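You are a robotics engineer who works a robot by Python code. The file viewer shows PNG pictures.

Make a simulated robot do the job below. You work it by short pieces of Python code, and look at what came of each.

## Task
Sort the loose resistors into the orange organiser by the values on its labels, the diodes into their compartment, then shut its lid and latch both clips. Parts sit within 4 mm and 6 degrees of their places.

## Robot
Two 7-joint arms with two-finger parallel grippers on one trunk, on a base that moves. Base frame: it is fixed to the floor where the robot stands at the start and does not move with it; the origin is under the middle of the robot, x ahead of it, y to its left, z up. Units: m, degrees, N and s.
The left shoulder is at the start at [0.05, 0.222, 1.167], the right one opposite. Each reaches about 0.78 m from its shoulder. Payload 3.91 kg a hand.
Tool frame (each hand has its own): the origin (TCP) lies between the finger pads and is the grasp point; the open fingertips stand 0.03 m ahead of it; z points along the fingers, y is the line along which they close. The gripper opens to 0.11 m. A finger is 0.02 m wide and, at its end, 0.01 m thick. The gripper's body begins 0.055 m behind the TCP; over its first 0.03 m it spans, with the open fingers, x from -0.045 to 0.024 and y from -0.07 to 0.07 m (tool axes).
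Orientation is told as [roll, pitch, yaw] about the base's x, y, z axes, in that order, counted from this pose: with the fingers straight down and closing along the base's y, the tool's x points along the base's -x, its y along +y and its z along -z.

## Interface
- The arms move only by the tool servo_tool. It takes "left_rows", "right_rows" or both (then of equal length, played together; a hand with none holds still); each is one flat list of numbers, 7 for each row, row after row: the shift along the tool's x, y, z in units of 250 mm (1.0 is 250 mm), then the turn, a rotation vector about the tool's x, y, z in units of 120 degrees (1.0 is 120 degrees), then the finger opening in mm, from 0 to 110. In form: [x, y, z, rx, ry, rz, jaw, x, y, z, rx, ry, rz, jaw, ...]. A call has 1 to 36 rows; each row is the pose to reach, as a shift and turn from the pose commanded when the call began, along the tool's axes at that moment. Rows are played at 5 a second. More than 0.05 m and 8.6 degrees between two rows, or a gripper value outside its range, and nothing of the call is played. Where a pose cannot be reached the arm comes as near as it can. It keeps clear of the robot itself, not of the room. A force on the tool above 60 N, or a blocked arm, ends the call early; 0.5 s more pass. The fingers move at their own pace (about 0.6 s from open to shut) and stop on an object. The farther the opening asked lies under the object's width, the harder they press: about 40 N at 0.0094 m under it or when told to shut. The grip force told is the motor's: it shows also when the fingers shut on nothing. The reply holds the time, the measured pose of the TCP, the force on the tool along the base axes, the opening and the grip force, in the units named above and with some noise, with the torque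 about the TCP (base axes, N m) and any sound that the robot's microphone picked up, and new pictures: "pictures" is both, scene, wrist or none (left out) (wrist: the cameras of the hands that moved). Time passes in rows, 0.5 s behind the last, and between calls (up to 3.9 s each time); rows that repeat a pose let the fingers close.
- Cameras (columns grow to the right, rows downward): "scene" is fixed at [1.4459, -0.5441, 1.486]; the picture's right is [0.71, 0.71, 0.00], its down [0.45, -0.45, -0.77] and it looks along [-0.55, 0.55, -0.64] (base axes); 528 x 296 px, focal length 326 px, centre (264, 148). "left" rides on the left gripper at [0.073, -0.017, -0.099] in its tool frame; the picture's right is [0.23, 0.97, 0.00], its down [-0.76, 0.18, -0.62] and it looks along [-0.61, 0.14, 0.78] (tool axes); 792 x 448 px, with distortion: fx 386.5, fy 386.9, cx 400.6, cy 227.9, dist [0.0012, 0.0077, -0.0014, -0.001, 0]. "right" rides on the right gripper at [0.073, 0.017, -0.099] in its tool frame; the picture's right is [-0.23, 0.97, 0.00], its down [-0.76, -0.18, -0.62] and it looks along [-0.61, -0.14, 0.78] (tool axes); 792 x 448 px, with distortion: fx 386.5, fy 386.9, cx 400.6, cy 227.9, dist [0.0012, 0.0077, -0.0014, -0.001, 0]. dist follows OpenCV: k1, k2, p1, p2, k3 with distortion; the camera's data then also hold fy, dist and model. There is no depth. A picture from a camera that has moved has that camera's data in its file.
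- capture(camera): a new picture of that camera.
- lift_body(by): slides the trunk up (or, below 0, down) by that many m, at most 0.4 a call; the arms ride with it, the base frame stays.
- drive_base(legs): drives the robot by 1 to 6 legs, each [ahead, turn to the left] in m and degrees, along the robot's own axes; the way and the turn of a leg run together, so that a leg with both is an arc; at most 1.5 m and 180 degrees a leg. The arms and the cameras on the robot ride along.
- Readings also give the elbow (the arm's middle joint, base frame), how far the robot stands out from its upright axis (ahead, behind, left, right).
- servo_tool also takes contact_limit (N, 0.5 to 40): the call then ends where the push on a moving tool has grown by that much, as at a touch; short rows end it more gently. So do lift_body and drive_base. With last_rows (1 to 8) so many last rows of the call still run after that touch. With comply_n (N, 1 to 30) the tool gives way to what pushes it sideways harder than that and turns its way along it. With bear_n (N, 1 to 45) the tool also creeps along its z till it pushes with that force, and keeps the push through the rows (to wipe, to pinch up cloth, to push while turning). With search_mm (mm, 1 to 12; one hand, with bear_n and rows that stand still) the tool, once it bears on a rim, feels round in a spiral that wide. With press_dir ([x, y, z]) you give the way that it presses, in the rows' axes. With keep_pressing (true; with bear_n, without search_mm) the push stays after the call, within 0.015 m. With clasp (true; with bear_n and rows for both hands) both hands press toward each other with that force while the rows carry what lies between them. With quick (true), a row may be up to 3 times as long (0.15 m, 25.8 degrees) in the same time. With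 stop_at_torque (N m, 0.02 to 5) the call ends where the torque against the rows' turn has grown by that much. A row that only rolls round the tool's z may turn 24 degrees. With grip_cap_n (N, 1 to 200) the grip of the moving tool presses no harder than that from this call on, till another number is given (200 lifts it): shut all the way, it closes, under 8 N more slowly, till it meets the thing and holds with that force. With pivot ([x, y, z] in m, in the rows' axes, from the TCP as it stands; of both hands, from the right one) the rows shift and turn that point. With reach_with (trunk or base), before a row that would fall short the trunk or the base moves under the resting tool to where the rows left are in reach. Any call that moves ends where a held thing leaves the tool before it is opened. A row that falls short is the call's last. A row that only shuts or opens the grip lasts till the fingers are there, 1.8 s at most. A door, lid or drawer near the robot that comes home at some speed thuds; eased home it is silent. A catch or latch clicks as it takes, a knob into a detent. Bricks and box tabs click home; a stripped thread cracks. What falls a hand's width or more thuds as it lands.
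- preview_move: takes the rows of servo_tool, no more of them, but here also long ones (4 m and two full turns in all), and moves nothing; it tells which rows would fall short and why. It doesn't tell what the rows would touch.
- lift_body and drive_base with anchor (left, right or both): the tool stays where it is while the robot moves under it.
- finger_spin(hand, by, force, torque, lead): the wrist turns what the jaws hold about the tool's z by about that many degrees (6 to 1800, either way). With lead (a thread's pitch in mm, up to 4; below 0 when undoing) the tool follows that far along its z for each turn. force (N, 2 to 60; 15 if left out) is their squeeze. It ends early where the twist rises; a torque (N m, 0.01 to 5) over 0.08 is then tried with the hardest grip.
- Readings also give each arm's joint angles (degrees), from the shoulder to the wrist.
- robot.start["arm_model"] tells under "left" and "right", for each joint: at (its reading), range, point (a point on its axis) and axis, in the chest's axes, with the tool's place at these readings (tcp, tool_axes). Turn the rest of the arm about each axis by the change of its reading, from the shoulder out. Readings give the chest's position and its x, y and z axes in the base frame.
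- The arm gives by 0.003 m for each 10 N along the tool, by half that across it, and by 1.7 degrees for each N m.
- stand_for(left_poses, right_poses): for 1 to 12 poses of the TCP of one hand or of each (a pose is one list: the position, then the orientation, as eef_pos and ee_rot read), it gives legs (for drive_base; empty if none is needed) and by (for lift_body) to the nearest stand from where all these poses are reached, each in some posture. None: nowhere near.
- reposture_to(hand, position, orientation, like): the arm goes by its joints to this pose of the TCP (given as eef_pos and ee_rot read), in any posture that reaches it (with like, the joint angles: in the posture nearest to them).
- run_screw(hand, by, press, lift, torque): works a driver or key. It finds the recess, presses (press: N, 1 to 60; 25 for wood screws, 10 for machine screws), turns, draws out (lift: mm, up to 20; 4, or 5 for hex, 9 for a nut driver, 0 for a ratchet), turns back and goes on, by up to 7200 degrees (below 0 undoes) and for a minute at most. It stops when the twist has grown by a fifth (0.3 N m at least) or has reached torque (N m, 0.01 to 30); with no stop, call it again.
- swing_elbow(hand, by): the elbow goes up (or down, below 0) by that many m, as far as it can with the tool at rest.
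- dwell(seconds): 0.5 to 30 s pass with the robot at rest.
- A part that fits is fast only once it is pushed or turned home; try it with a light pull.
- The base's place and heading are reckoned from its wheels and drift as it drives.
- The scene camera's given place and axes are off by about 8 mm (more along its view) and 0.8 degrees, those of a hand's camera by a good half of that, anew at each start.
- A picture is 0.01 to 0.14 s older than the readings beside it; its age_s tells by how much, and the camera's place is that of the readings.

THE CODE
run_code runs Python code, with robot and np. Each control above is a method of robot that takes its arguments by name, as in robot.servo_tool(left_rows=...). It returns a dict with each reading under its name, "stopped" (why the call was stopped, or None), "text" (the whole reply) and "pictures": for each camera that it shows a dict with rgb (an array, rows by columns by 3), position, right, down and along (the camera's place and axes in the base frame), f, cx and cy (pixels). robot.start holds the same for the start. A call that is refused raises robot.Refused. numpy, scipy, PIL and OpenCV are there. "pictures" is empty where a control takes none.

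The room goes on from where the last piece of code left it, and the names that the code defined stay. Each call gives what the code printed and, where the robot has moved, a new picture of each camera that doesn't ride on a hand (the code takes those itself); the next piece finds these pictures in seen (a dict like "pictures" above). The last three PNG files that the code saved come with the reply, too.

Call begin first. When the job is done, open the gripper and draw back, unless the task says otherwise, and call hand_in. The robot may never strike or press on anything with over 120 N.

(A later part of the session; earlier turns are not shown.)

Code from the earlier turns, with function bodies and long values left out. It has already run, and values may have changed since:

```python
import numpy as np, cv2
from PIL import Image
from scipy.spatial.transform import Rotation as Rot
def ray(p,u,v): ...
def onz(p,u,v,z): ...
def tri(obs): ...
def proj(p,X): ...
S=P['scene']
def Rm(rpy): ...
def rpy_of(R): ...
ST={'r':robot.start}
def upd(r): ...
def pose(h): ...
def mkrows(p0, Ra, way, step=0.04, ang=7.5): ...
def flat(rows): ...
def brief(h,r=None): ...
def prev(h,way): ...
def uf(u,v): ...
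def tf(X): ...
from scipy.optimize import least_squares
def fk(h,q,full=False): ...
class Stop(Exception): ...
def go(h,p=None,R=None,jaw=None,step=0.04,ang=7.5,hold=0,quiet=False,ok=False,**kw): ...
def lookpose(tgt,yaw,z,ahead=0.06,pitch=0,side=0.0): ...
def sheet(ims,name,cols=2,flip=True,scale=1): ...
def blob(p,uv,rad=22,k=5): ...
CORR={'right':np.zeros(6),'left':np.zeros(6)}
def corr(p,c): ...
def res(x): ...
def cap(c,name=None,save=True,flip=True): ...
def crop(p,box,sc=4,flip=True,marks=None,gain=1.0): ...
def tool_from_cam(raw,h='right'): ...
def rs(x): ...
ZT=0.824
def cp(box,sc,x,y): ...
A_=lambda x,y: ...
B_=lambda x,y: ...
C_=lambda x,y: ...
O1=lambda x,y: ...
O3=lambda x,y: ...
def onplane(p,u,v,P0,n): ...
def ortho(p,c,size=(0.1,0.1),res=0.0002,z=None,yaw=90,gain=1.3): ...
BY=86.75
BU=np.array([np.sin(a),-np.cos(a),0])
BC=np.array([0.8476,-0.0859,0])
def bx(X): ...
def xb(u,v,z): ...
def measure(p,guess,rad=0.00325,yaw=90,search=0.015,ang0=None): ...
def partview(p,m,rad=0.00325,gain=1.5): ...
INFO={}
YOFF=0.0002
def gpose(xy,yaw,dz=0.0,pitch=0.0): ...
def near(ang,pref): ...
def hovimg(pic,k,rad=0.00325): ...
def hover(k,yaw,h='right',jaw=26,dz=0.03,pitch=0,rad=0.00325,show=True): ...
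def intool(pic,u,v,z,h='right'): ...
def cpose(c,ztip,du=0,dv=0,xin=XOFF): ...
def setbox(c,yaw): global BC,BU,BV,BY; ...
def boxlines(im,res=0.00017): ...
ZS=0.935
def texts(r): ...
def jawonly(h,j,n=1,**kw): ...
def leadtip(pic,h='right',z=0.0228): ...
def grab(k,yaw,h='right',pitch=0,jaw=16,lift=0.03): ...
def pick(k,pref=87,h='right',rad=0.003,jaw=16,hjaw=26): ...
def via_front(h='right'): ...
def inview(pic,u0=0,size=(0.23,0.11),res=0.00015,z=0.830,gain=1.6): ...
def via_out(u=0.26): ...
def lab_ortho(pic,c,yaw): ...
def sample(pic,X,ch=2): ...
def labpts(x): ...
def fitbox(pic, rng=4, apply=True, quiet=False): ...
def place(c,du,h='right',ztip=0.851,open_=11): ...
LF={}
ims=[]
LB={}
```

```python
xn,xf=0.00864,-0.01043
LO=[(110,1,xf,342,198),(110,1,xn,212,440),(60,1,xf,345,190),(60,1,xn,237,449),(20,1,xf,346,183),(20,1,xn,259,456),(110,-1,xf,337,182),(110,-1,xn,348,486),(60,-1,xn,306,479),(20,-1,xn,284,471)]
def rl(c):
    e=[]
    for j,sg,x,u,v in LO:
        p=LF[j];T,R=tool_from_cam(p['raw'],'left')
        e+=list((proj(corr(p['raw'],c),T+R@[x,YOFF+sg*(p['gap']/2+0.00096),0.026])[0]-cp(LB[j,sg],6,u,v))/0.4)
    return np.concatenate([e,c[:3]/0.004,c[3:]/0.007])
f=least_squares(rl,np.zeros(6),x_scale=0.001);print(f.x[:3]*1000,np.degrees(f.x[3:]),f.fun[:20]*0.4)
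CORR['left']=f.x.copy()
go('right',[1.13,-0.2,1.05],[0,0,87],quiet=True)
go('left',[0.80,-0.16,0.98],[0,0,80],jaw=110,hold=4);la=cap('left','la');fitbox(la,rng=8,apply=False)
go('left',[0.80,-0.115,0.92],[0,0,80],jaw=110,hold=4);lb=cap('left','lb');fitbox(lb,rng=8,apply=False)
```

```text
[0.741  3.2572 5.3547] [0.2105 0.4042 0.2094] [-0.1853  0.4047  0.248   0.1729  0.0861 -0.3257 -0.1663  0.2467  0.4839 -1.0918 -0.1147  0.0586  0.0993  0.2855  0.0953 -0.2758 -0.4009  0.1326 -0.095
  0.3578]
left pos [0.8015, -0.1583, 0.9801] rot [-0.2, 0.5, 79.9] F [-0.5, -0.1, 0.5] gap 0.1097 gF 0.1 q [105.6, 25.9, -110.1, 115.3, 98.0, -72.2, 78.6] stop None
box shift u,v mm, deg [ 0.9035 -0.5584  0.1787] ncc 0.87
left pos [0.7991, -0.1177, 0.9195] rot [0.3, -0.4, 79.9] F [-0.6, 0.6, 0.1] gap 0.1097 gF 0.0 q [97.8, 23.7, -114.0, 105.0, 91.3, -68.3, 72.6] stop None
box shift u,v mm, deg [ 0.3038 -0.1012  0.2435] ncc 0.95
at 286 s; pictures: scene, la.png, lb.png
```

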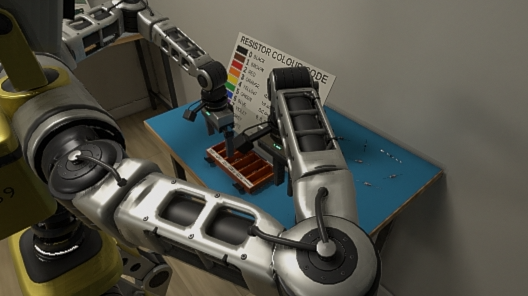

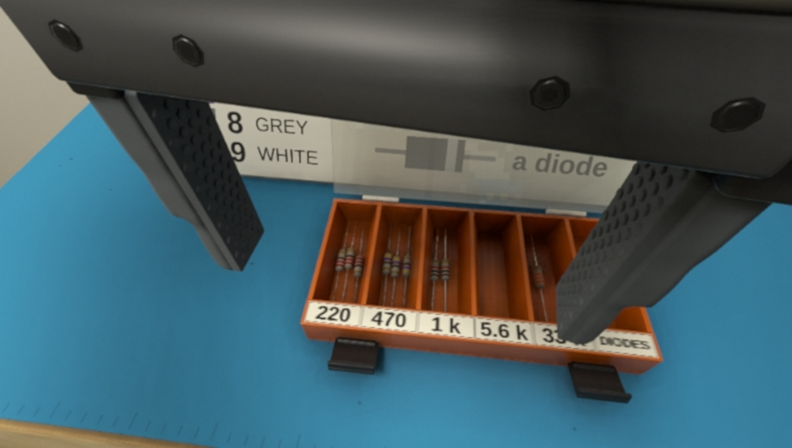

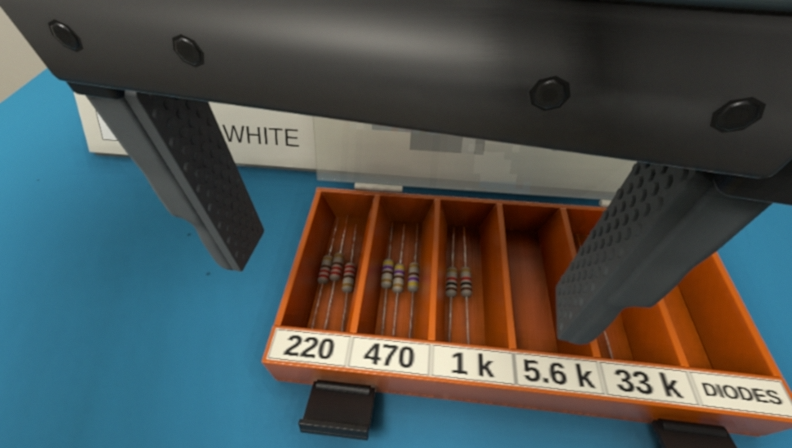

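```python
go('left',[0.78,-0.15,1.0],[0,0,80],quiet=True)
go('left',[0.48,-0.10,1.05],[0,0,80],quiet=True)
go('left',[0.46,0.02,1.08],[0,-12,55],hold=3);m1=cap('left','m1',save=False)
go('left',[0.45,-0.15,1.02],[0,0,30],quiet=True)
go('left',[0.45,-0.26,0.98],[0,0,-25],hold=3);m2=cap('left','m2',save=False)
go('left',[0.55,-0.24,0.98],[0,5,-50],hold=3);m3=cap('left','m3',save=False)
sheet([m1['rgb'],m2['rgb'],m3['rgb']],'a')
```

```text
left pos [0.4589, 0.0211, 1.0808] rot [0.4, -11.9, 55.2] F [-0.1, -1.1, -0.5] gap 0.1097 gF 0.0 q [112.6, 61.4, -107.9, 75.1, 103.3, -83.3, -19.3] stop None
left pos [0.4501, -0.2607, 0.9827] rot [0.1, 0.0, -24.9] F [0.0, 0.3, 0.2] gap 0.1097 gF 0.1 q [116.5, 112.7, -114.2, 135.0, 83.3, -97.3, -87.7] stop None
left pos [0.5376, -0.2412, 0.9786] rot [-0.1, 3.8, -46.4] F [-0.6, 1.0, 0.8] gap 0.1097 gF 0.1 q [112.9, 93.6, -117.8, 143.7, 81.4, -88.8, -82.8] stop None
at 295 s; pictures: scene, a.png
```

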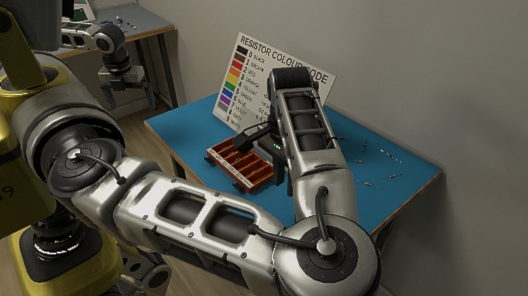

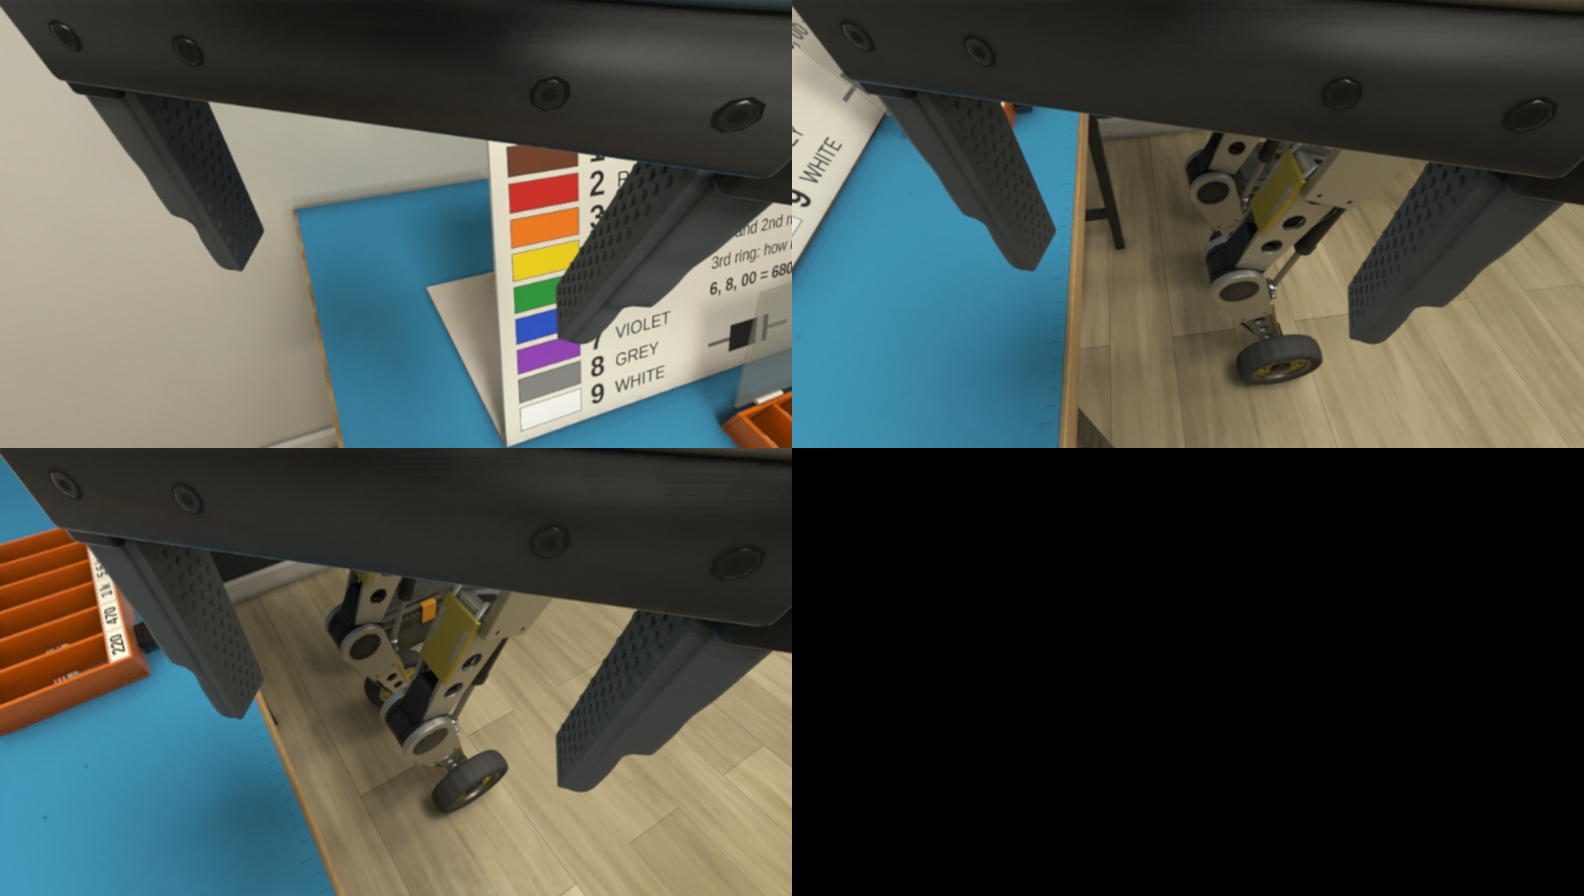

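```python
def torobot(X,r=None):
    r=r or ST['r'];x,y,a=r['robot x, y, heading'];a=np.radians(a);d=np.array(X[:2])-[x,y]
    return np.array([d@[np.cos(a),np.sin(a)],d@[-np.sin(a),np.cos(a)],X[2]])
for n,(a,b) in dict(kneeL=((1240-792,290),(431,740-448)),kneeR=((1214-792,192),(363,646-448)),wheelL=((1281-792,368),(476,788-448))).items():
    X,e=tri([(m2,*uf(*a)),(m3,*uf(*b))]);print(n,torobot(X),e)
for n,uv in dict(tableBL=(294,210),tableB=(488,180),tableL=(337,447),footBL=(427,288),chartBL=(507,445)).items(): print(n,bx(onz(m1,*uf(*uv),ZT)))
print('FR leg',bx(onz(m2,*uf(1119-792,247),0)))
print('front edge',[bx(onz(m2,*uf(u-792,v),ZT)) for u,v in[(1062,447),(1082,115)]])
print('robot',bx([*ST['r']['robot x, y, heading'][:2],0]),BY)
Image.fromarray(S['rgb'][:220,40:200]).resize((960,1320),Image.LANCZOS).save('a.png')
```

```text
kneeL [0.1058 0.1672 0.4649] [0.0010937983786139143, 0.0010937983786139338]
kneeR [ 0.0981 -0.1     0.4284] [0.002947738772432973, 0.0029477387724331206]
wheelL [-0.0217  0.2138  0.1233] [0.0011553583327554798, 0.00115535833275542]
tableBL [-0.4114  0.4369  0.824 ]
tableB [-0.1116  0.4288  0.824 ]
tableL [-0.4198  0.1258  0.824 ]
footBL [-0.2881  0.255   0.824 ]
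chartBL [-0.289   0.0856  0.824 ]
FR leg [ 0.3018 -0.0701  0.    ]
front edge [array([-0.4128, -0.1197,  0.824 ]), array([-0.1012, -0.1255,  0.824 ])]
robot [ 0.0177 -0.4315  0.    ] 86.6340803161495
at 295 s; pictures: a.png
```

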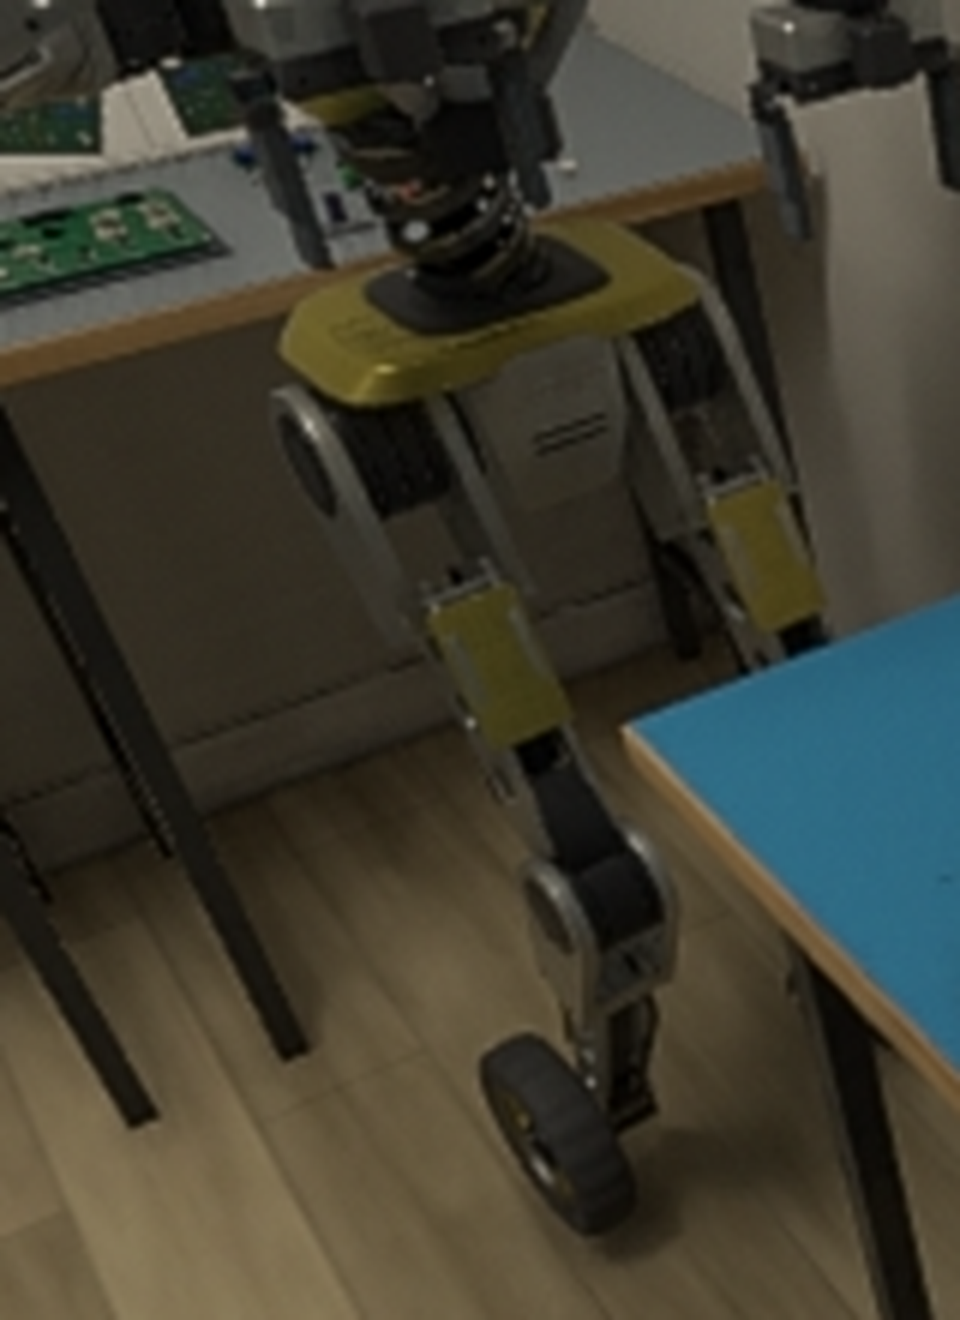

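```python
go('left',[0.55,-0.15,1.05],[0,0,20],quiet=True,jaw=20)
go('left',[0.60,-0.15,1.08],[0,0,87],hold=2)
go('right',[1.05,-0.16,1.12],[0,0,150],quiet=True,jaw=110)
go('right',[0.96,-0.16,1.20],[0,-55,180],hold=4);g1=cap('right','g1',save=False);g1['L']=pose('left')
go('left',[0.60,-0.15,1.08],[0,0,177],hold=4);g2=cap('right','g2',save=False);g2['L']=pose('left')
def toolview(pic,axis):
    T,R=pic['L'];res=0.0005
    gx,gz=np.meshgrid(np.arange(-0.15,0.15,res),np.arange(-0.30,0.05,res))
    X=T+gx[...,None]*R[:,axis]+gz[...,None]*R[:,2];uv=proj(pic,X.reshape(-1,3)).reshape(*gx.shape,2).astype(np.float32)
    im=np.clip(cv2.remap(pic['rgb'],uv[...,0],uv[...,1],cv2.INTER_CUBIC)*1.7,0,255).astype(np.uint8)
    for x in range(0,600,100): cv2.line(im,(x,0),(x,700),(0,255,0),1)
    for y in range(0,700,100): cv2.line(im,(0,y),(600,y),(0,255,0),1)
    return im
sheet([g1['rgb'],g2['rgb']],'a');Image.fromarray(np.hstack([toolview(g1,0),toolview(g2,1)])).save('b.png')
```

```text
left pos [0.6, -0.1521, 1.0802] rot [0.1, -0.1, 87.0] F [-0.5, 0.8, 0.6] gap 0.0202 gF 0.0 q [124.4, 65.8, -112.6, 123.0, 106.1, -90.4, 54.7] stop None
right pos [0.9619, -0.16, 1.2011] rot [0.3, -54.9, 179.9] F [-0.9, 0.7, 0.7] gap 0.1095 gF 0.1 q [87.9, 59.3, -63.2, 115.8, 131.0, -66.7, -34.8] stop None
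left pos [0.5989, -0.1496, 1.0798] rot [-0.1, 0.0, 176.7] F [0.8, 0.2, 1.0] gap 0.0202 gF 0.1 q [129.4, 64.6, -118.2, 122.2, 107.8, -88.3, 143.2] stop None
at 308 s; pictures: scene, a.png, b.png
```

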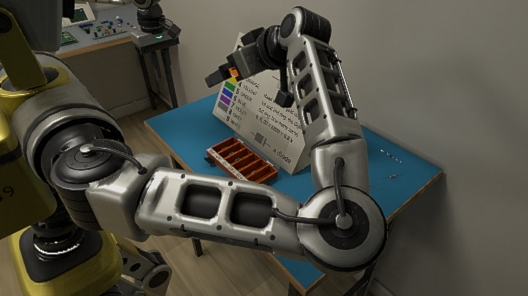

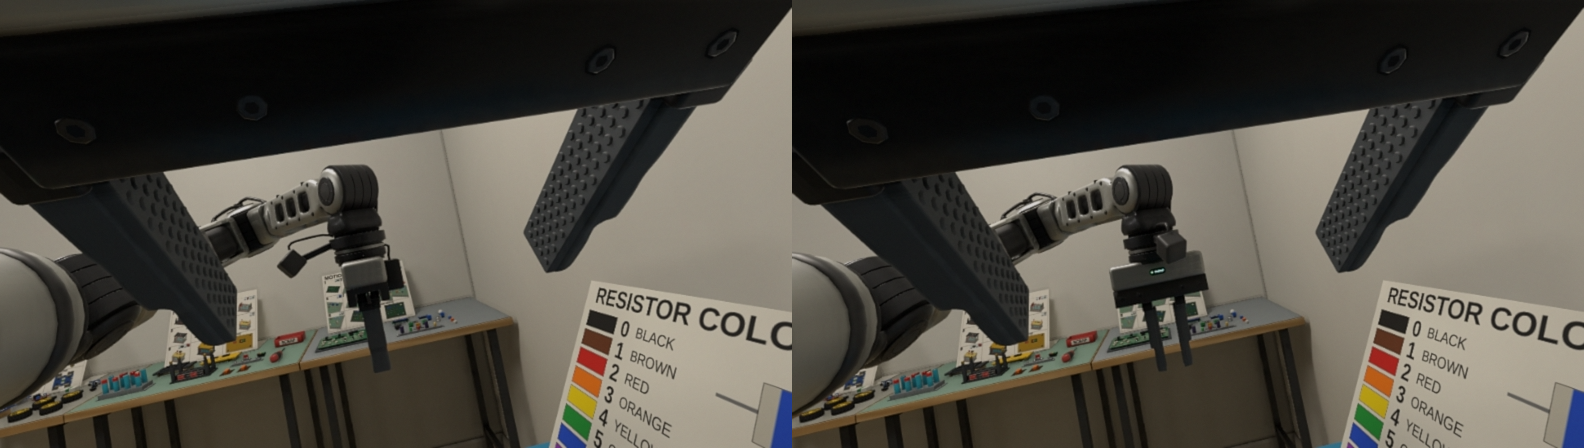

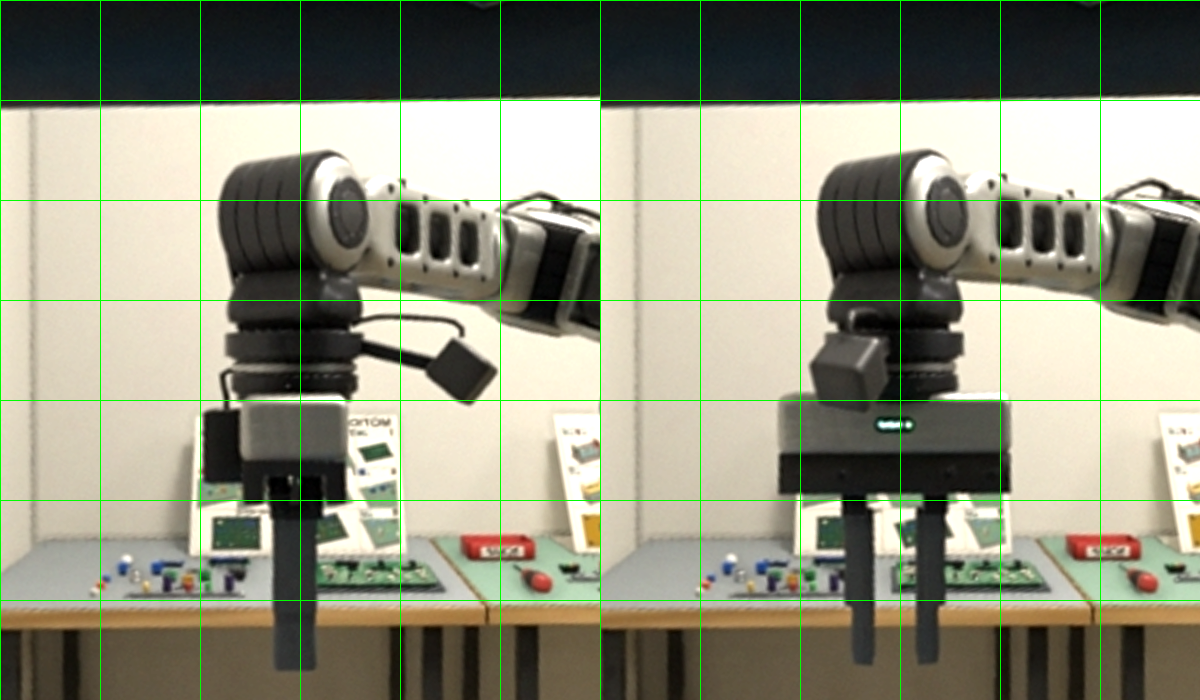

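```python
def rp(a,l,z,yaw=0,pitch=0,roll=0):
    x,y,h=ST['r']['robot x, y, heading'];c,s_=np.cos(np.radians(h)),np.sin(np.radians(h))
    return np.array([x+a*c-l*s_,y+a*s_+l*c,z]),Rm([roll,pitch,h+yaw])
def drive(legs,**kw):
    r=upd(robot.drive_base(legs=legs,**kw));print(r['robot x, y, heading'],r['stands out'],r['stopped'],texts(r))
    if r['stopped']: raise Stop(r['stopped'])
    return r
S1=dict(BC=BC.copy(),BY=BY,robot=ST['r']['robot x, y, heading'])
go('right',[1.05,-0.18,1.12],[0,0,150],quiet=True)
go('right',*rp(0.33,-0.17,1.08),jaw=26)
go('left',*rp(0.34,0.12,1.10),jaw=110)
print(ST['r']['stands out'],torobot(ST['r']['left_elbow']),torobot(ST['r']['right_elbow']))
drive([[-0.39,-85],[-0.24,0],[-0.45,-91.5]])
```

```text
right pos [1.0319, -0.1974, 1.0805] rot [0.1, 0.3, 86.7] F [0.0, -1.1, 0.2] gap 0.0766 gF 0.6 q [108.0, 52.0, -91.2, 126.9, 107.0, -93.6, 75.5] stop None
left pos [0.7434, -0.1721, 1.1] rot [0.0, -0.1, 86.9] F [0.4, 0.0, 0.0] gap 0.1101 gF 0.0 q [121.5, 38.9, -103.5, 120.8, 114.4, -84.0, 77.7] stop None
[0.384, 0.293, 0.458, 0.503] [0.2605 0.3963 1.3109] [ 0.2408 -0.4441  1.2497]
[0.0689, -0.4769, -90.3] [0.385, 0.293, 0.459, 0.504] None ['cut short: leg 1, 3']
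at 325 s; pictures: scene
```

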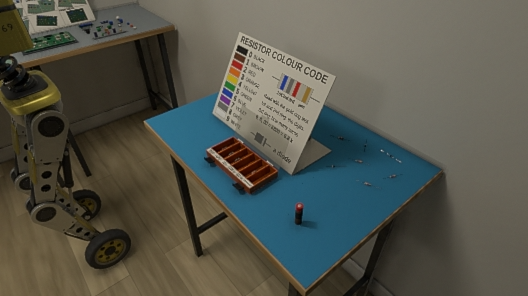

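```python
drive([[-0.38,0],[0,86.3]])
print(ST['r']['left_elbow'],ST['r']['left_eef_pos'])
n1=cap('left','n1');n2=cap('right','n2')
```

```text
[0.0744, -0.1081, -4.2] [0.386, 0.293, 0.459, 0.504] None []
[0.3644, 0.2652, 1.3106] [0.4214, -0.0161, 1.1004]
at 331 s; pictures: scene, n1.png, n2.png
```

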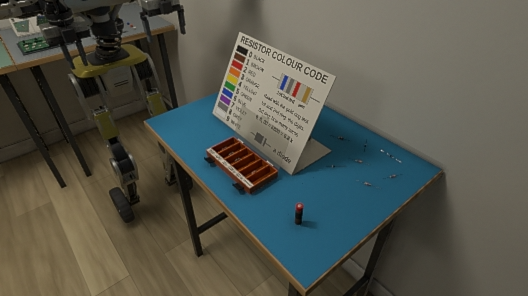

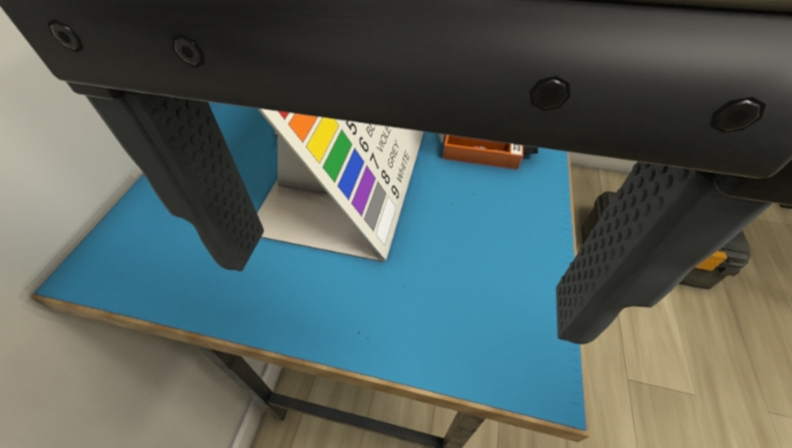

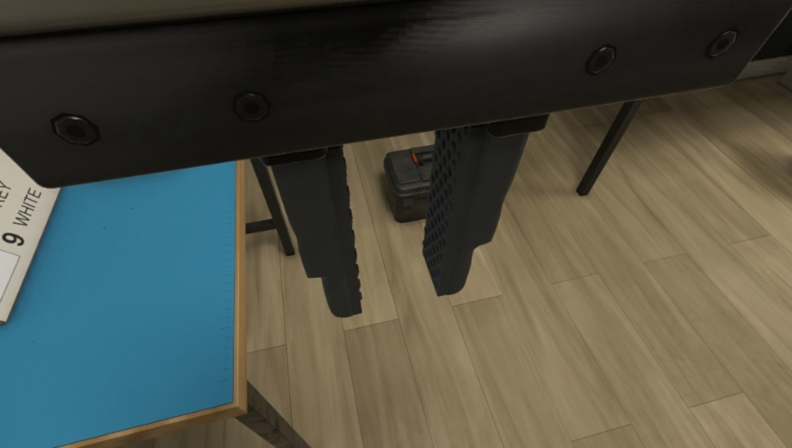

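```python
LM=dict(tableBL=(-0.4114,0.4369),chartBL=(-0.289,0.0856),footBL=(-0.2881,0.255),boxFL=(-0.1068,-0.052))
def reloc(obs,apply=True):
    A=np.array([LM[n] for n,X in obs]);B=np.array([X[:2] for n,X in obs])
    a,b=A-A.mean(0),B-B.mean(0);th=np.arctan2((a[:,0]*b[:,1]-a[:,1]*b[:,0]).sum(),(a*b).sum())
    Rr=np.array([[np.cos(th),-np.sin(th)],[np.sin(th),np.cos(th)]]);t=B.mean(0)-Rr@A.mean(0)
    print('box at',t,'yaw',np.degrees(th)+90,'res mm',((A@Rr.T+t-B)*1000).round(1).tolist())
    if apply:setbox(t,np.degrees(th)+90)
PB={k:(bx([*INFO[k]['xy'],0])[:2],INFO[k]['ang']-BY) for k in INFO}  # parts in the box frame
reloc([('tableBL',onz(n1,*uf(32,296),ZT)),('chartBL',onz(n1,*uf(386,260),ZT)),('boxFL',onz(n1,*uf(520,167),ZT))])
print(bx(onz(n1,*uf(587,434),ZT)),bx(onz(n2,*uf(242,407),ZT)),bx(onz(n2,*uf(5,324),ZT)),'strut',bx(onz(n1,*uf(278,186),ZT+.003)))
def rb(): 
    x,y,h=ST['r']['robot x, y, heading'];return np.array([*bx([x,y,0])[:2],h-(BY-90)])
def elb(h): return bx(ST['r'][h+'_elbow'])
print('robot',rb(),'elbow',elb('left'),PB['N'],PB['O'])
```

```text
box at [ 0.8673 -0.086 ] yaw 86.4242128980399 res mm [[3.2, -5.5], [0.1, -0.7], [-3.3, 6.2]]
[-0.4195 -0.1197  0.824 ] [-0.422  -0.1267  0.824 ] [-0.2897  0.0919  0.824 ] strut [-0.2118  0.2496  0.827 ]
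robot [-0.79   -0.0715 -0.6242] elbow [-0.5239  0.3191  1.3106] (array([-0.0127,  0.3399]), np.float64(36.86591968385051)) (array([-0.1022,  0.3036]), np.float64(-83.1340803161495))
at 331 s; pictures: none, as the robot has not moved
```

```python
def shoulder(h):
    r=ST['r'];A=np.array(r['chest axes']).T;return A@np.array([0.05,0.2222 if h=='left' else -0.2222,0])+r['chest position']
def Rb(yaw,pitch=0,roll=0): return Rm([roll,pitch,yaw+BY-90])   # yaw measured from the box's u axis
def ggo(h,p,R,jaw=None,seg=0.04,vmax=0.352,hold=0,**kw):
    p0,Ra=pose(h);rv=Rot.from_matrix(Ra.T@R).as_rotvec();p=np.array(p,float)
    n=int(max(1,np.ceil(np.linalg.norm(p-p0)/seg),np.ceil(np.degrees(np.linalg.norm(rv))/20)))
    for i in range(1,n+1):
        go(h,p0+(p-p0)*i/n,Ra@Rot.from_rotvec(rv*i/n).as_matrix(),jaw=jaw,step=0.02,quiet=True,hold=hold if i==n else 0,**kw)
        e=elb(h)
        if e[1]>vmax: print('elbow',e,'tcp',bx(pose(h)[0]));raise Stop('elbow near wall')
    print('tcp',bx(pose(h)[0]),'elbow',e,'q',ST['r'][h+'_joint angles'])
print(bx(shoulder('left')))
ggo('left',xb(-0.40,0.02,1.17),Rb(0),jaw=60)
ggo('left',xb(-0.225,0.06,1.16),Rb(0))
n3=cap('left','n3')
```

```text
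[-0.7382  0.1485  1.1884]
tcp [-0.4     0.0208  1.1692] elbow [-0.5149  0.2816  1.3325] q [123.6, 31.1, -98.5, 101.8, 119.7, -93.4, 69.7]
tcp [-0.2248  0.061   1.1589] elbow [-0.4707  0.2087  1.298 ] q [112.4, 15.8, -102.1, 51.2, 110.5, -99.2, 35.3]
at 338 s; pictures: scene, n3.png
```

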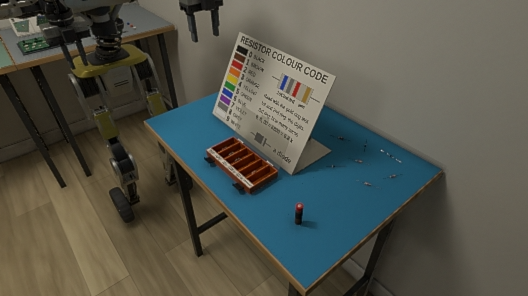

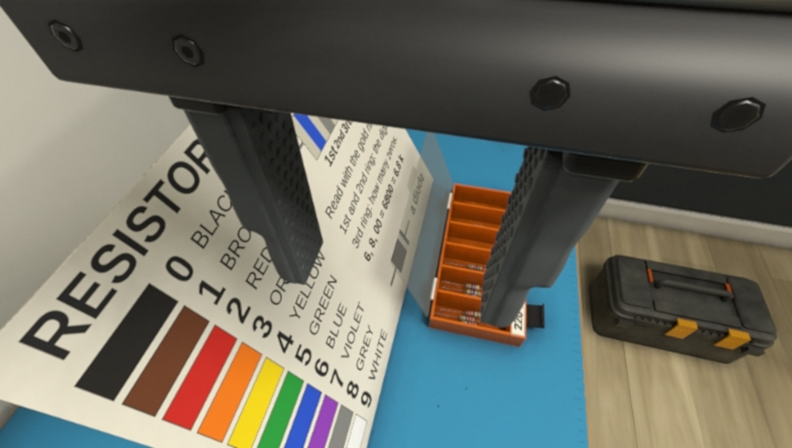

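```python
cb=BC.copy(),BY
setbox(S1['BC'],S1['BY']);print('TL from earlier view',bx(onplane(g1,*uf(592,281),xb(-0.289,0,0),BU)));setbox(*cb)
for uv in [(0,330),(185,130)]: print(bx(onz(n3,*uf(*uv),1.093)))
ggo('left',xb(-0.205,0.19,1.165),Rb(0))
ggo('left',xb(-0.228,0.315,1.16),Rb(0),jaw=110,hold=3)
n4=cap('left','n4')
```

```text
TL from earlier view [-0.289   0.2336  1.0888]
[-0.2659  0.2301  1.093 ]
[-0.1251  0.2268  1.093 ]
tcp [-0.2027  0.1904  1.1658] elbow [-0.4782  0.2533  1.2868] q [112.0, 24.8, -103.4, 41.9, 106.3, -102.1, 17.0]
tcp [-0.2297  0.3151  1.1589] elbow [-0.5094  0.3168  1.2842] q [114.6, 37.7, -108.9, 42.7, 105.6, -101.9, 4.3]
at 345 s; pictures: scene, n4.png
```

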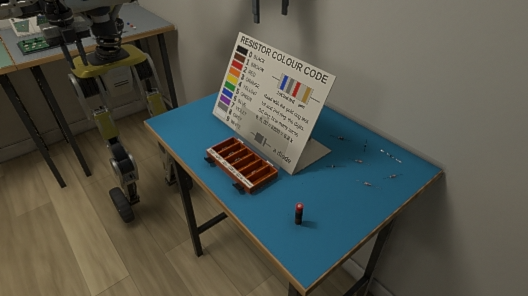

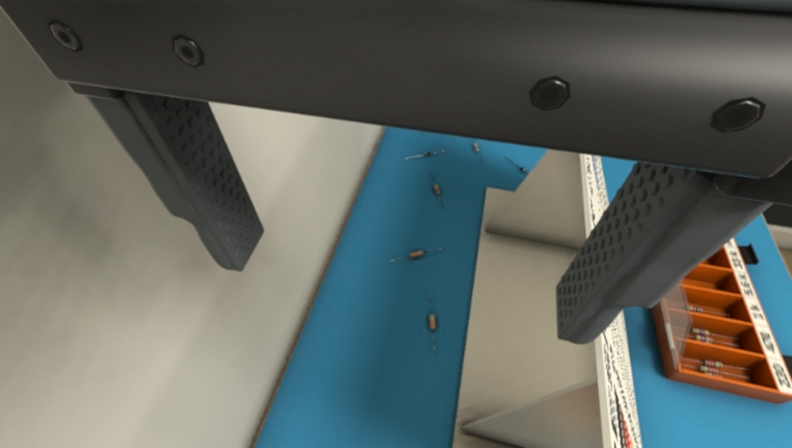

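```python
def setinfo(k,pic,uv,rad=0.003):
    g=onz(pic,*uf(*uv),ZT+rad);m=measure(pic,g,rad)
    if m is None: print(k,'not found');m=dict(xy=g[:2],ang=INFO[k]['ang'])
    INFO[k]=m;print(k,m,bx([*m['xy'],0])[:2],'rel ang',(m['ang']-BY+90)%180)
setinfo('O',n4,(432,322));setinfo('N',n4,(416,254));setinfo('E',n4,(436,188))
for uv in [(251,447),(320,283),(385,127)]: print('edge',bx(onz(n4,*uf(*uv),ZT)))
for uv in [(452,447),(486,187),(463,426),(488,230)]: print('foot',bx(onz(n4,*uf(*uv),ZT+.003)))
Image.fromarray(np.vstack([partview(n4,INFO[k],gain=1.8) for k in 'ONE'])).save('a.png')
print(rb(),bx(shoulder('left')))
```

```text
O {'xy': array([0.7816, 0.2179]), 'ang': np.float64(10.5), 'score': np.float32(0.030065546), 'area': np.float64(154.20000000000002), 'off': np.float64(-0.2)} [-0.1045  0.298 ] rel ang 14.075787101960103
N {'xy': array([0.8714, 0.2484]), 'ang': np.float64(116.5), 'score': np.float32(0.044264324), 'area': np.float64(174.48000000000005), 'off': np.float64(0.0)} [-0.0168  0.334 ] rel ang 120.0757871019601
E {'xy': array([0.9918, 0.2333]), 'ang': np.float64(14.5), 'score': np.float32(0.0129333725), 'area': np.float64(159.68000000000004), 'off': np.float64(0.4)} [0.1043 0.3265] rel ang 18.075787101960103
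edge [-0.2706  0.4472  0.824 ]
edge [-0.0857  0.4435  0.824 ]
edge [0.2319 0.4385 0.824 ]
foot [-0.2255  0.2577  0.827 ]
foot [0.1248 0.2546 0.827 ]
foot [-0.2051  0.2495  0.827 ]
foot [0.0441 0.2451 0.827 ]
[-0.79   -0.0715 -0.6242] [-0.7379  0.1487  1.189 ]
at 345 s; pictures: a.png
```

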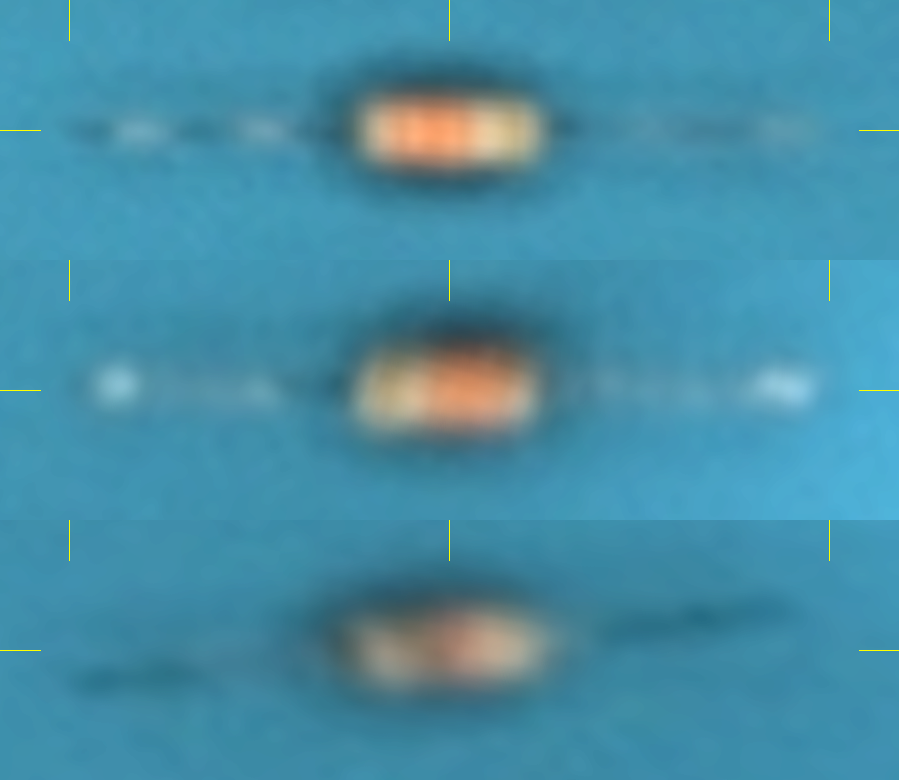

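```python
jawonly('left',26,2)
drive([[0.115,0]]);print(rb(),elb('left'),bx(pose('left')[0]))
ggo('left',xb(-0.108,0.325,1.12),Rb(0))
ggo('left',xb(-0.104,0.325,1.02),Rb(0),hold=2)
n5=cap('left','n5')
```

```text
[0.1888, -0.1215, -4.0] [0.604, 0.293, 0.456, 0.503] None []
[-0.675  -0.0778 -0.4242] [-0.3919  0.3124  1.2838] [-0.1145  0.3139  1.1583]
tcp [-0.1087  0.3243  1.1216] elbow [-0.3926  0.3207  1.2695] q [110.3, 39.2, -108.2, 43.2, 104.4, -98.0, 2.8]
tcp [-0.1045  0.3246  1.0209] elbow [-0.392   0.3348  1.2251] q [100.0, 42.4, -108.4, 49.2, 103.1, -86.1, 6.0]
at 352 s; pictures: scene, n5.png
```

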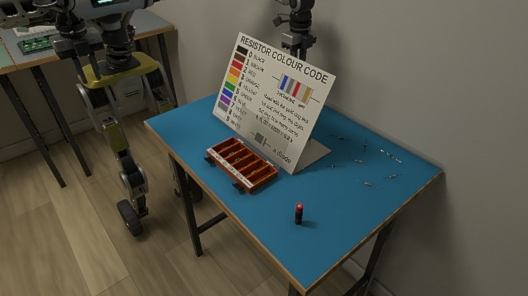

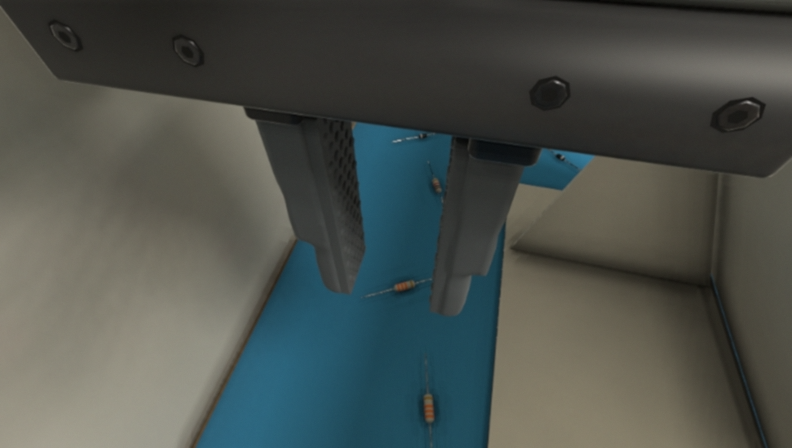

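```python
setinfo('O',n5,(429,408));setinfo('N',n5,(404,286))
print('foot',bx(onz(n5,*uf(489,447),ZT+.003)),'edge',bx(onz(n5,*uf(190,447),ZT)))
ggo('left',xb(-0.104,0.315,0.92),Rb(0))
p,R=gpose(INFO['O']['xy'],INFO['O']['ang'],0.04);ggo('left',p,R)
m=hover('O',INFO['O']['ang'],h='left',rad=0.003,jaw=24);print(elb('left'))
```

```text
O {'xy': array([0.7834, 0.2209]), 'ang': np.float64(10.5), 'score': np.float32(0.1270719), 'area': np.float64(134.80000000000004), 'off': np.float64(0.0)} [-0.1029  0.301 ] rel ang 14.075787101960103
N {'xy': array([0.8735, 0.2518]), 'ang': np.float64(116.5), 'score': np.float32(0.15592606), 'area': np.float64(157.28000000000003), 'off': np.float64(0.0)} [-0.0149  0.3375] rel ang 120.0757871019601
foot [-0.1167  0.2588  0.827 ] edge [-0.1624  0.4496  0.824 ]
tcp [-0.1041  0.3137  0.9198] elbow [-0.3814  0.3215  1.1758] q [87.9, 40.4, -106.5, 47.1, 101.1, -76.0, 5.9]
tcp [-0.1037  0.3027  0.8921] elbow [-0.3758  0.3144  1.1706] q [85.3, 38.0, -109.1, 45.8, 103.0, -71.8, 21.4]
left pos [0.784, 0.2184, 0.88] rot [0.0, 0.0, 10.2] F [-0.2, -1.1, 0.4] gap 0.0238 gF 0.1 q [83.8, 37.3, -108.7, 44.8, 102.8, -70.8, 20.4] stop None
O {'xy': array([0.7841, 0.2217]), 'ang': np.float64(10.25), 'score': np.float32(0.2991748), 'area': np.float64(127.52000000000002), 'off': np.float64(-0.2)} shift mm [0.6778 0.8399]
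[-0.3768  0.3104  1.1614]
at 356 s; pictures: scene, hov_O.png
```

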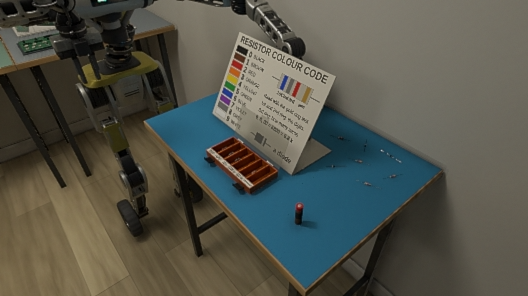

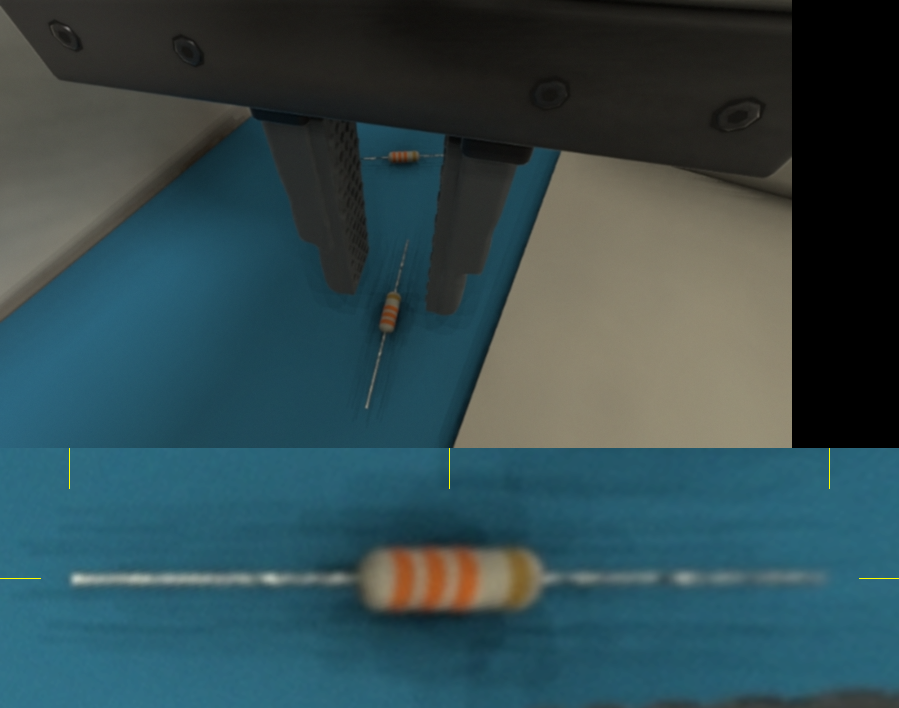

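```python
pic=grab('O',INFO['O']['ang'],h='left');print(elb('left'))
Image.fromarray(crop(pic,(280,180,560,448),3,gain=1.6)).save('a.png')
ggo('left',xb(-0.104,0.318,0.92),Rb(0))
ggo('left',xb(-0.102,0.322,1.03),Rb(0))
ggo('left',xb(-0.110,0.320,1.16),Rb(0))
print(ST['r']['left_finger_gap'])
```

```text
at grasp err mm [ 1.0348 -0.5573 -1.5   ] None
gap 0.0056 lead tip 0.038600000000000065 0.000299999999999993
[-0.3766  0.3108  1.1588]
tcp [-0.1033  0.3177  0.92  ] elbow [-0.3829  0.3258  1.1756] q [86.9, 40.7, -105.3, 46.9, 100.2, -75.7, 5.8]
tcp [-0.1019  0.3213  1.0291] elbow [-0.3938  0.3321  1.229 ] q [99.5, 41.9, -106.2, 48.6, 101.7, -87.3, 6.0]
tcp [-0.1124  0.3222  1.1597] elbow [-0.3919  0.314   1.2811] q [112.3, 37.6, -105.1, 40.3, 102.3, -102.4, 2.3]
0.0056
at 369 s; pictures: scene, a.png
```

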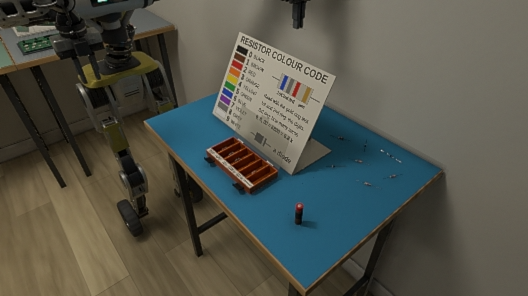

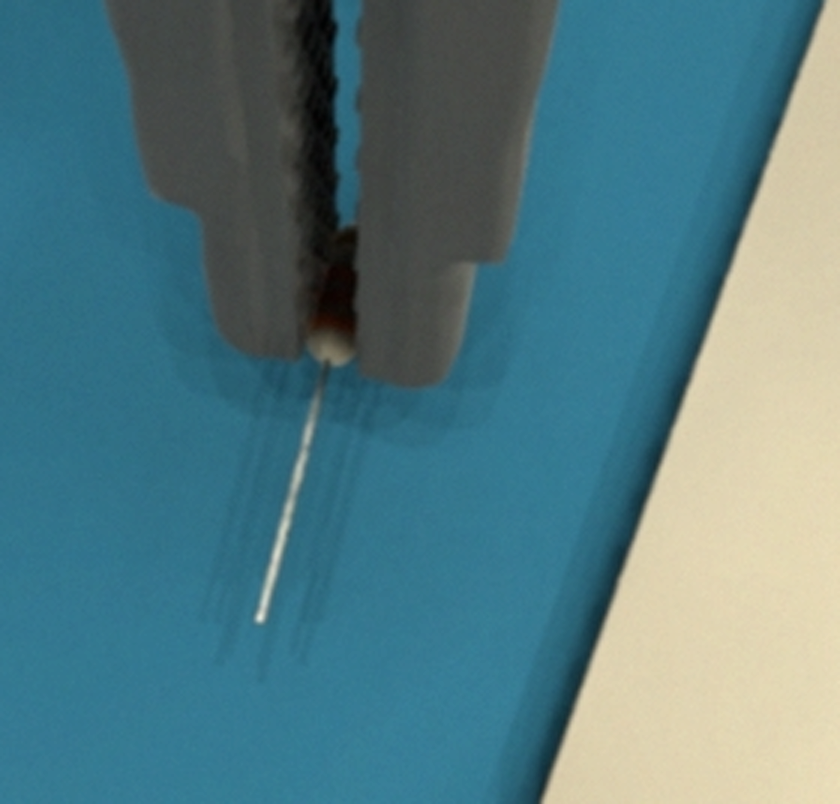

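```python
ggo('left',xb(-0.09,0.14,1.165),Rb(0))
ggo('left',xb(-0.135,-0.045,1.16),Rb(0))
drive([[-0.09,0]]);print(rb())
ggo('left',xb(-0.23,-0.04,1.0),Rb(20))
xy=xb(-0.23,-0.04,0)[:2];yaw=40+BY-90
p,R=gpose(xy,yaw,0.012);ggo('left',p,R,hold=2)
p,R=gpose(xy,yaw,-0.002);r=go('left',p,R,step=0.002,hold=2,contact_limit=2.5,ok=True)
jawonly('left',16,3)
p,R=gpose(xy,yaw,0.03);go('left',p,R,step=0.01,jaw=16,hold=3)
INFO['O']=dict(xy=xy,ang=yaw);m=hover('O',yaw,h='left',rad=0.003,jaw=26)
```

```text
tcp [-0.09    0.1418  1.1655] elbow [-0.3587  0.2328  1.2971] q [111.4, 20.8, -102.8, 44.0, 107.5, -101.0, 23.3]
tcp [-0.1341 -0.0446  1.1599] elbow [-0.3436  0.1467  1.3049] q [111.8, 4.3, -99.8, 50.5, 111.8, -97.3, 46.6]
[0.098, -0.1136, -4.1] [0.588, 0.293, 0.294, 0.504] None []
[-0.7661 -0.0755 -0.5242]
tcp [-0.2311 -0.0412  1.0007] elbow [-0.4216  0.1732  1.2373] q [99.3, 8.6, -108.1, 63.3, 105.9, -79.5, 72.1]
tcp [-0.2306 -0.0412  0.8608] elbow [-0.4184  0.1482  1.1622] q [83.3, 4.0, -112.9, 53.7, 98.3, -67.1, 89.9]
left pos [0.6359, -0.1124, 0.8502] rot [-0.2, 0.2, 36.5] F [-0.7, 1.1, 0.0] gap 0.0056 gF 9.8 q [81.6, 3.6, -112.7, 51.7, 98.1, -66.5, 88.6] stop None
left pos [0.6333, -0.1124, 0.8819] rot [0.4, -0.2, 36.5] F [0.7, 0.2, -0.3] gap 0.0166 gF 0.0 q [85.2, 5.1, -111.4, 56.0, 98.2, -69.6, 90.9] stop None
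left pos [0.6353, -0.1119, 0.881] rot [0.0, 0.0, 36.4] F [0.0, 0.3, 0.5] gap 0.0265 gF 0.0 q [84.9, 5.3, -111.2, 55.7, 98.2, -69.3, 90.4] stop None
O {'xy': array([ 0.6345, -0.1121]), 'ang': np.float64(36.1742128980399), 'score': np.float32(0.2673833), 'area': np.float64(118.88000000000002), 'off': np.float64(0.0)} shift mm [-0.8134 -0.5457]
at 392 s; pictures: scene, hov_O.png
```

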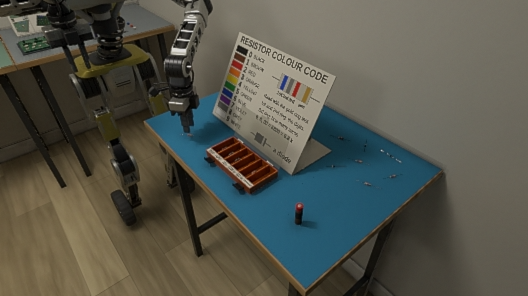

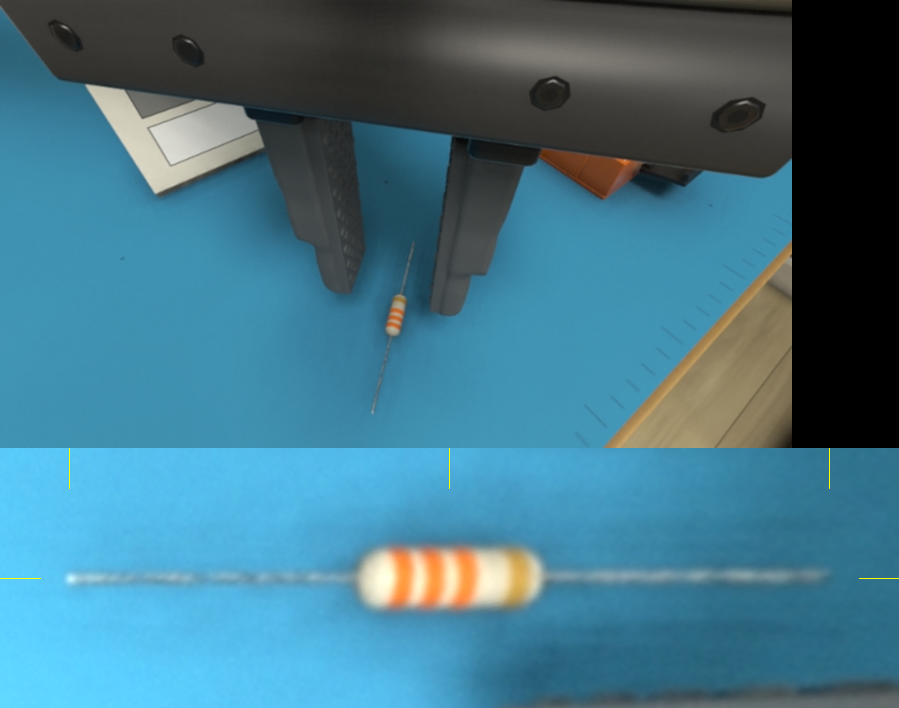

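```python
PB['O']=(bx([*INFO['O']['xy'],0])[:2],INFO['O']['ang']-BY)
def sym(a,b):
    f=least_squares(lambda x:np.concatenate([proj(S,[x[0],-x[1],x[2]])[0]-a,proj(S,[x[0],x[1],x[2]])[0]-b]),[0.05,0.17,0.85]);return f.x,f.fun
c6=lambda x,y:np.array([40+x/6-.5,y/6-.5])
print('pelvis',sym(c6(372,400),c6(672,318)));print('thigh cover top',sym(c6(470,595),c6(745,488)));print('knee',sym(c6(630,930),c6(880,790))[0])
print([onz(S,*c6(560,335),z) for z in (0.8,0.85,0.9)])
ggo('left',xb(-0.225,-0.04,1.0),Rb(15))
ggo('left',xb(-0.225,-0.03,1.16),Rb(0))
ggo('left',xb(-0.18,0.14,1.165),Rb(0))
ggo('left',xb(-0.208,0.33,1.16),Rb(0))
```

```text
pelvis (array([0.0452, 0.1173, 0.87  ]), array([ 0.3338,  1.0388, -0.3646, -1.1348]))
thigh cover top (array([0.1101, 0.1155, 0.7426]), array([-0.0246, -0.0637,  0.0268,  0.0693]))
knee [0.2318 0.1189 0.4995]
[array([-0.1355,  0.1014,  0.8   ]), array([-0.0202,  0.0543,  0.85  ]), array([0.0951, 0.0073, 0.9   ])]
tcp [-0.2228 -0.0401  0.9999] elbow [-0.4202  0.1675  1.2337] q [97.3, 7.8, -106.6, 60.1, 104.5, -80.3, 65.1]
tcp [-0.2243 -0.0303  1.1621] elbow [-0.434   0.1626  1.302 ] q [110.3, 7.1, -97.2, 52.9, 109.0, -98.4, 46.4]
tcp [-0.1796  0.1396  1.1654] elbow [-0.4444  0.235   1.2957] q [109.6, 21.4, -99.9, 45.1, 104.9, -101.0, 23.6]
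tcp [-0.2079  0.3291  1.1589] elbow [-0.4904  0.3299  1.2867] q [110.6, 41.1, -102.1, 45.4, 99.4, -101.9, 4.0]
at 408 s; pictures: scene
```

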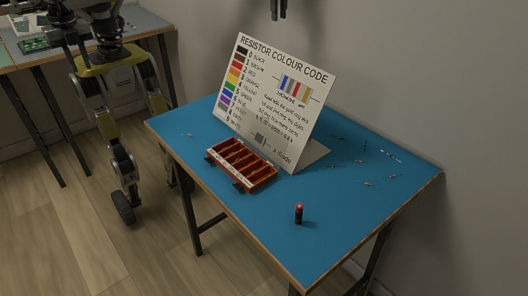

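```python
drive([[0.185,0]]);print(rb(),elb('left'),bx(pose('left')[0]))
n6=cap('left','n6')
```

```text
[0.2046, -0.1181, -3.9] [0.6, 0.293, 0.467, 0.505] stopped in leg 1: the robot was blocked (the scanner: something stands in the base's way); the commanded pose is now the measured one ["stopped in leg 1: the robot was blocked (the scanner: something stands in the base's way); the commanded pose is now the measured one"]
Traceback (most recent call last):
  File "code65", line 2, in <module>
    drive([[0.185,0]]);print(rb(),elb('left'),bx(pose('left')[0]))
    ~~~~~^^^^^^^^^^^^^
  File "code54", line 7, in drive
    if r['stopped']: raise Stop(r['stopped'])
                     ^^^^^^^^^^^^^^^^^^^^^^^^
Stop: stopped in leg 1: the robot was blocked (the scanner: something stands in the base's way); the commanded pose is now the measured one
at 414 s; pictures: scene
```

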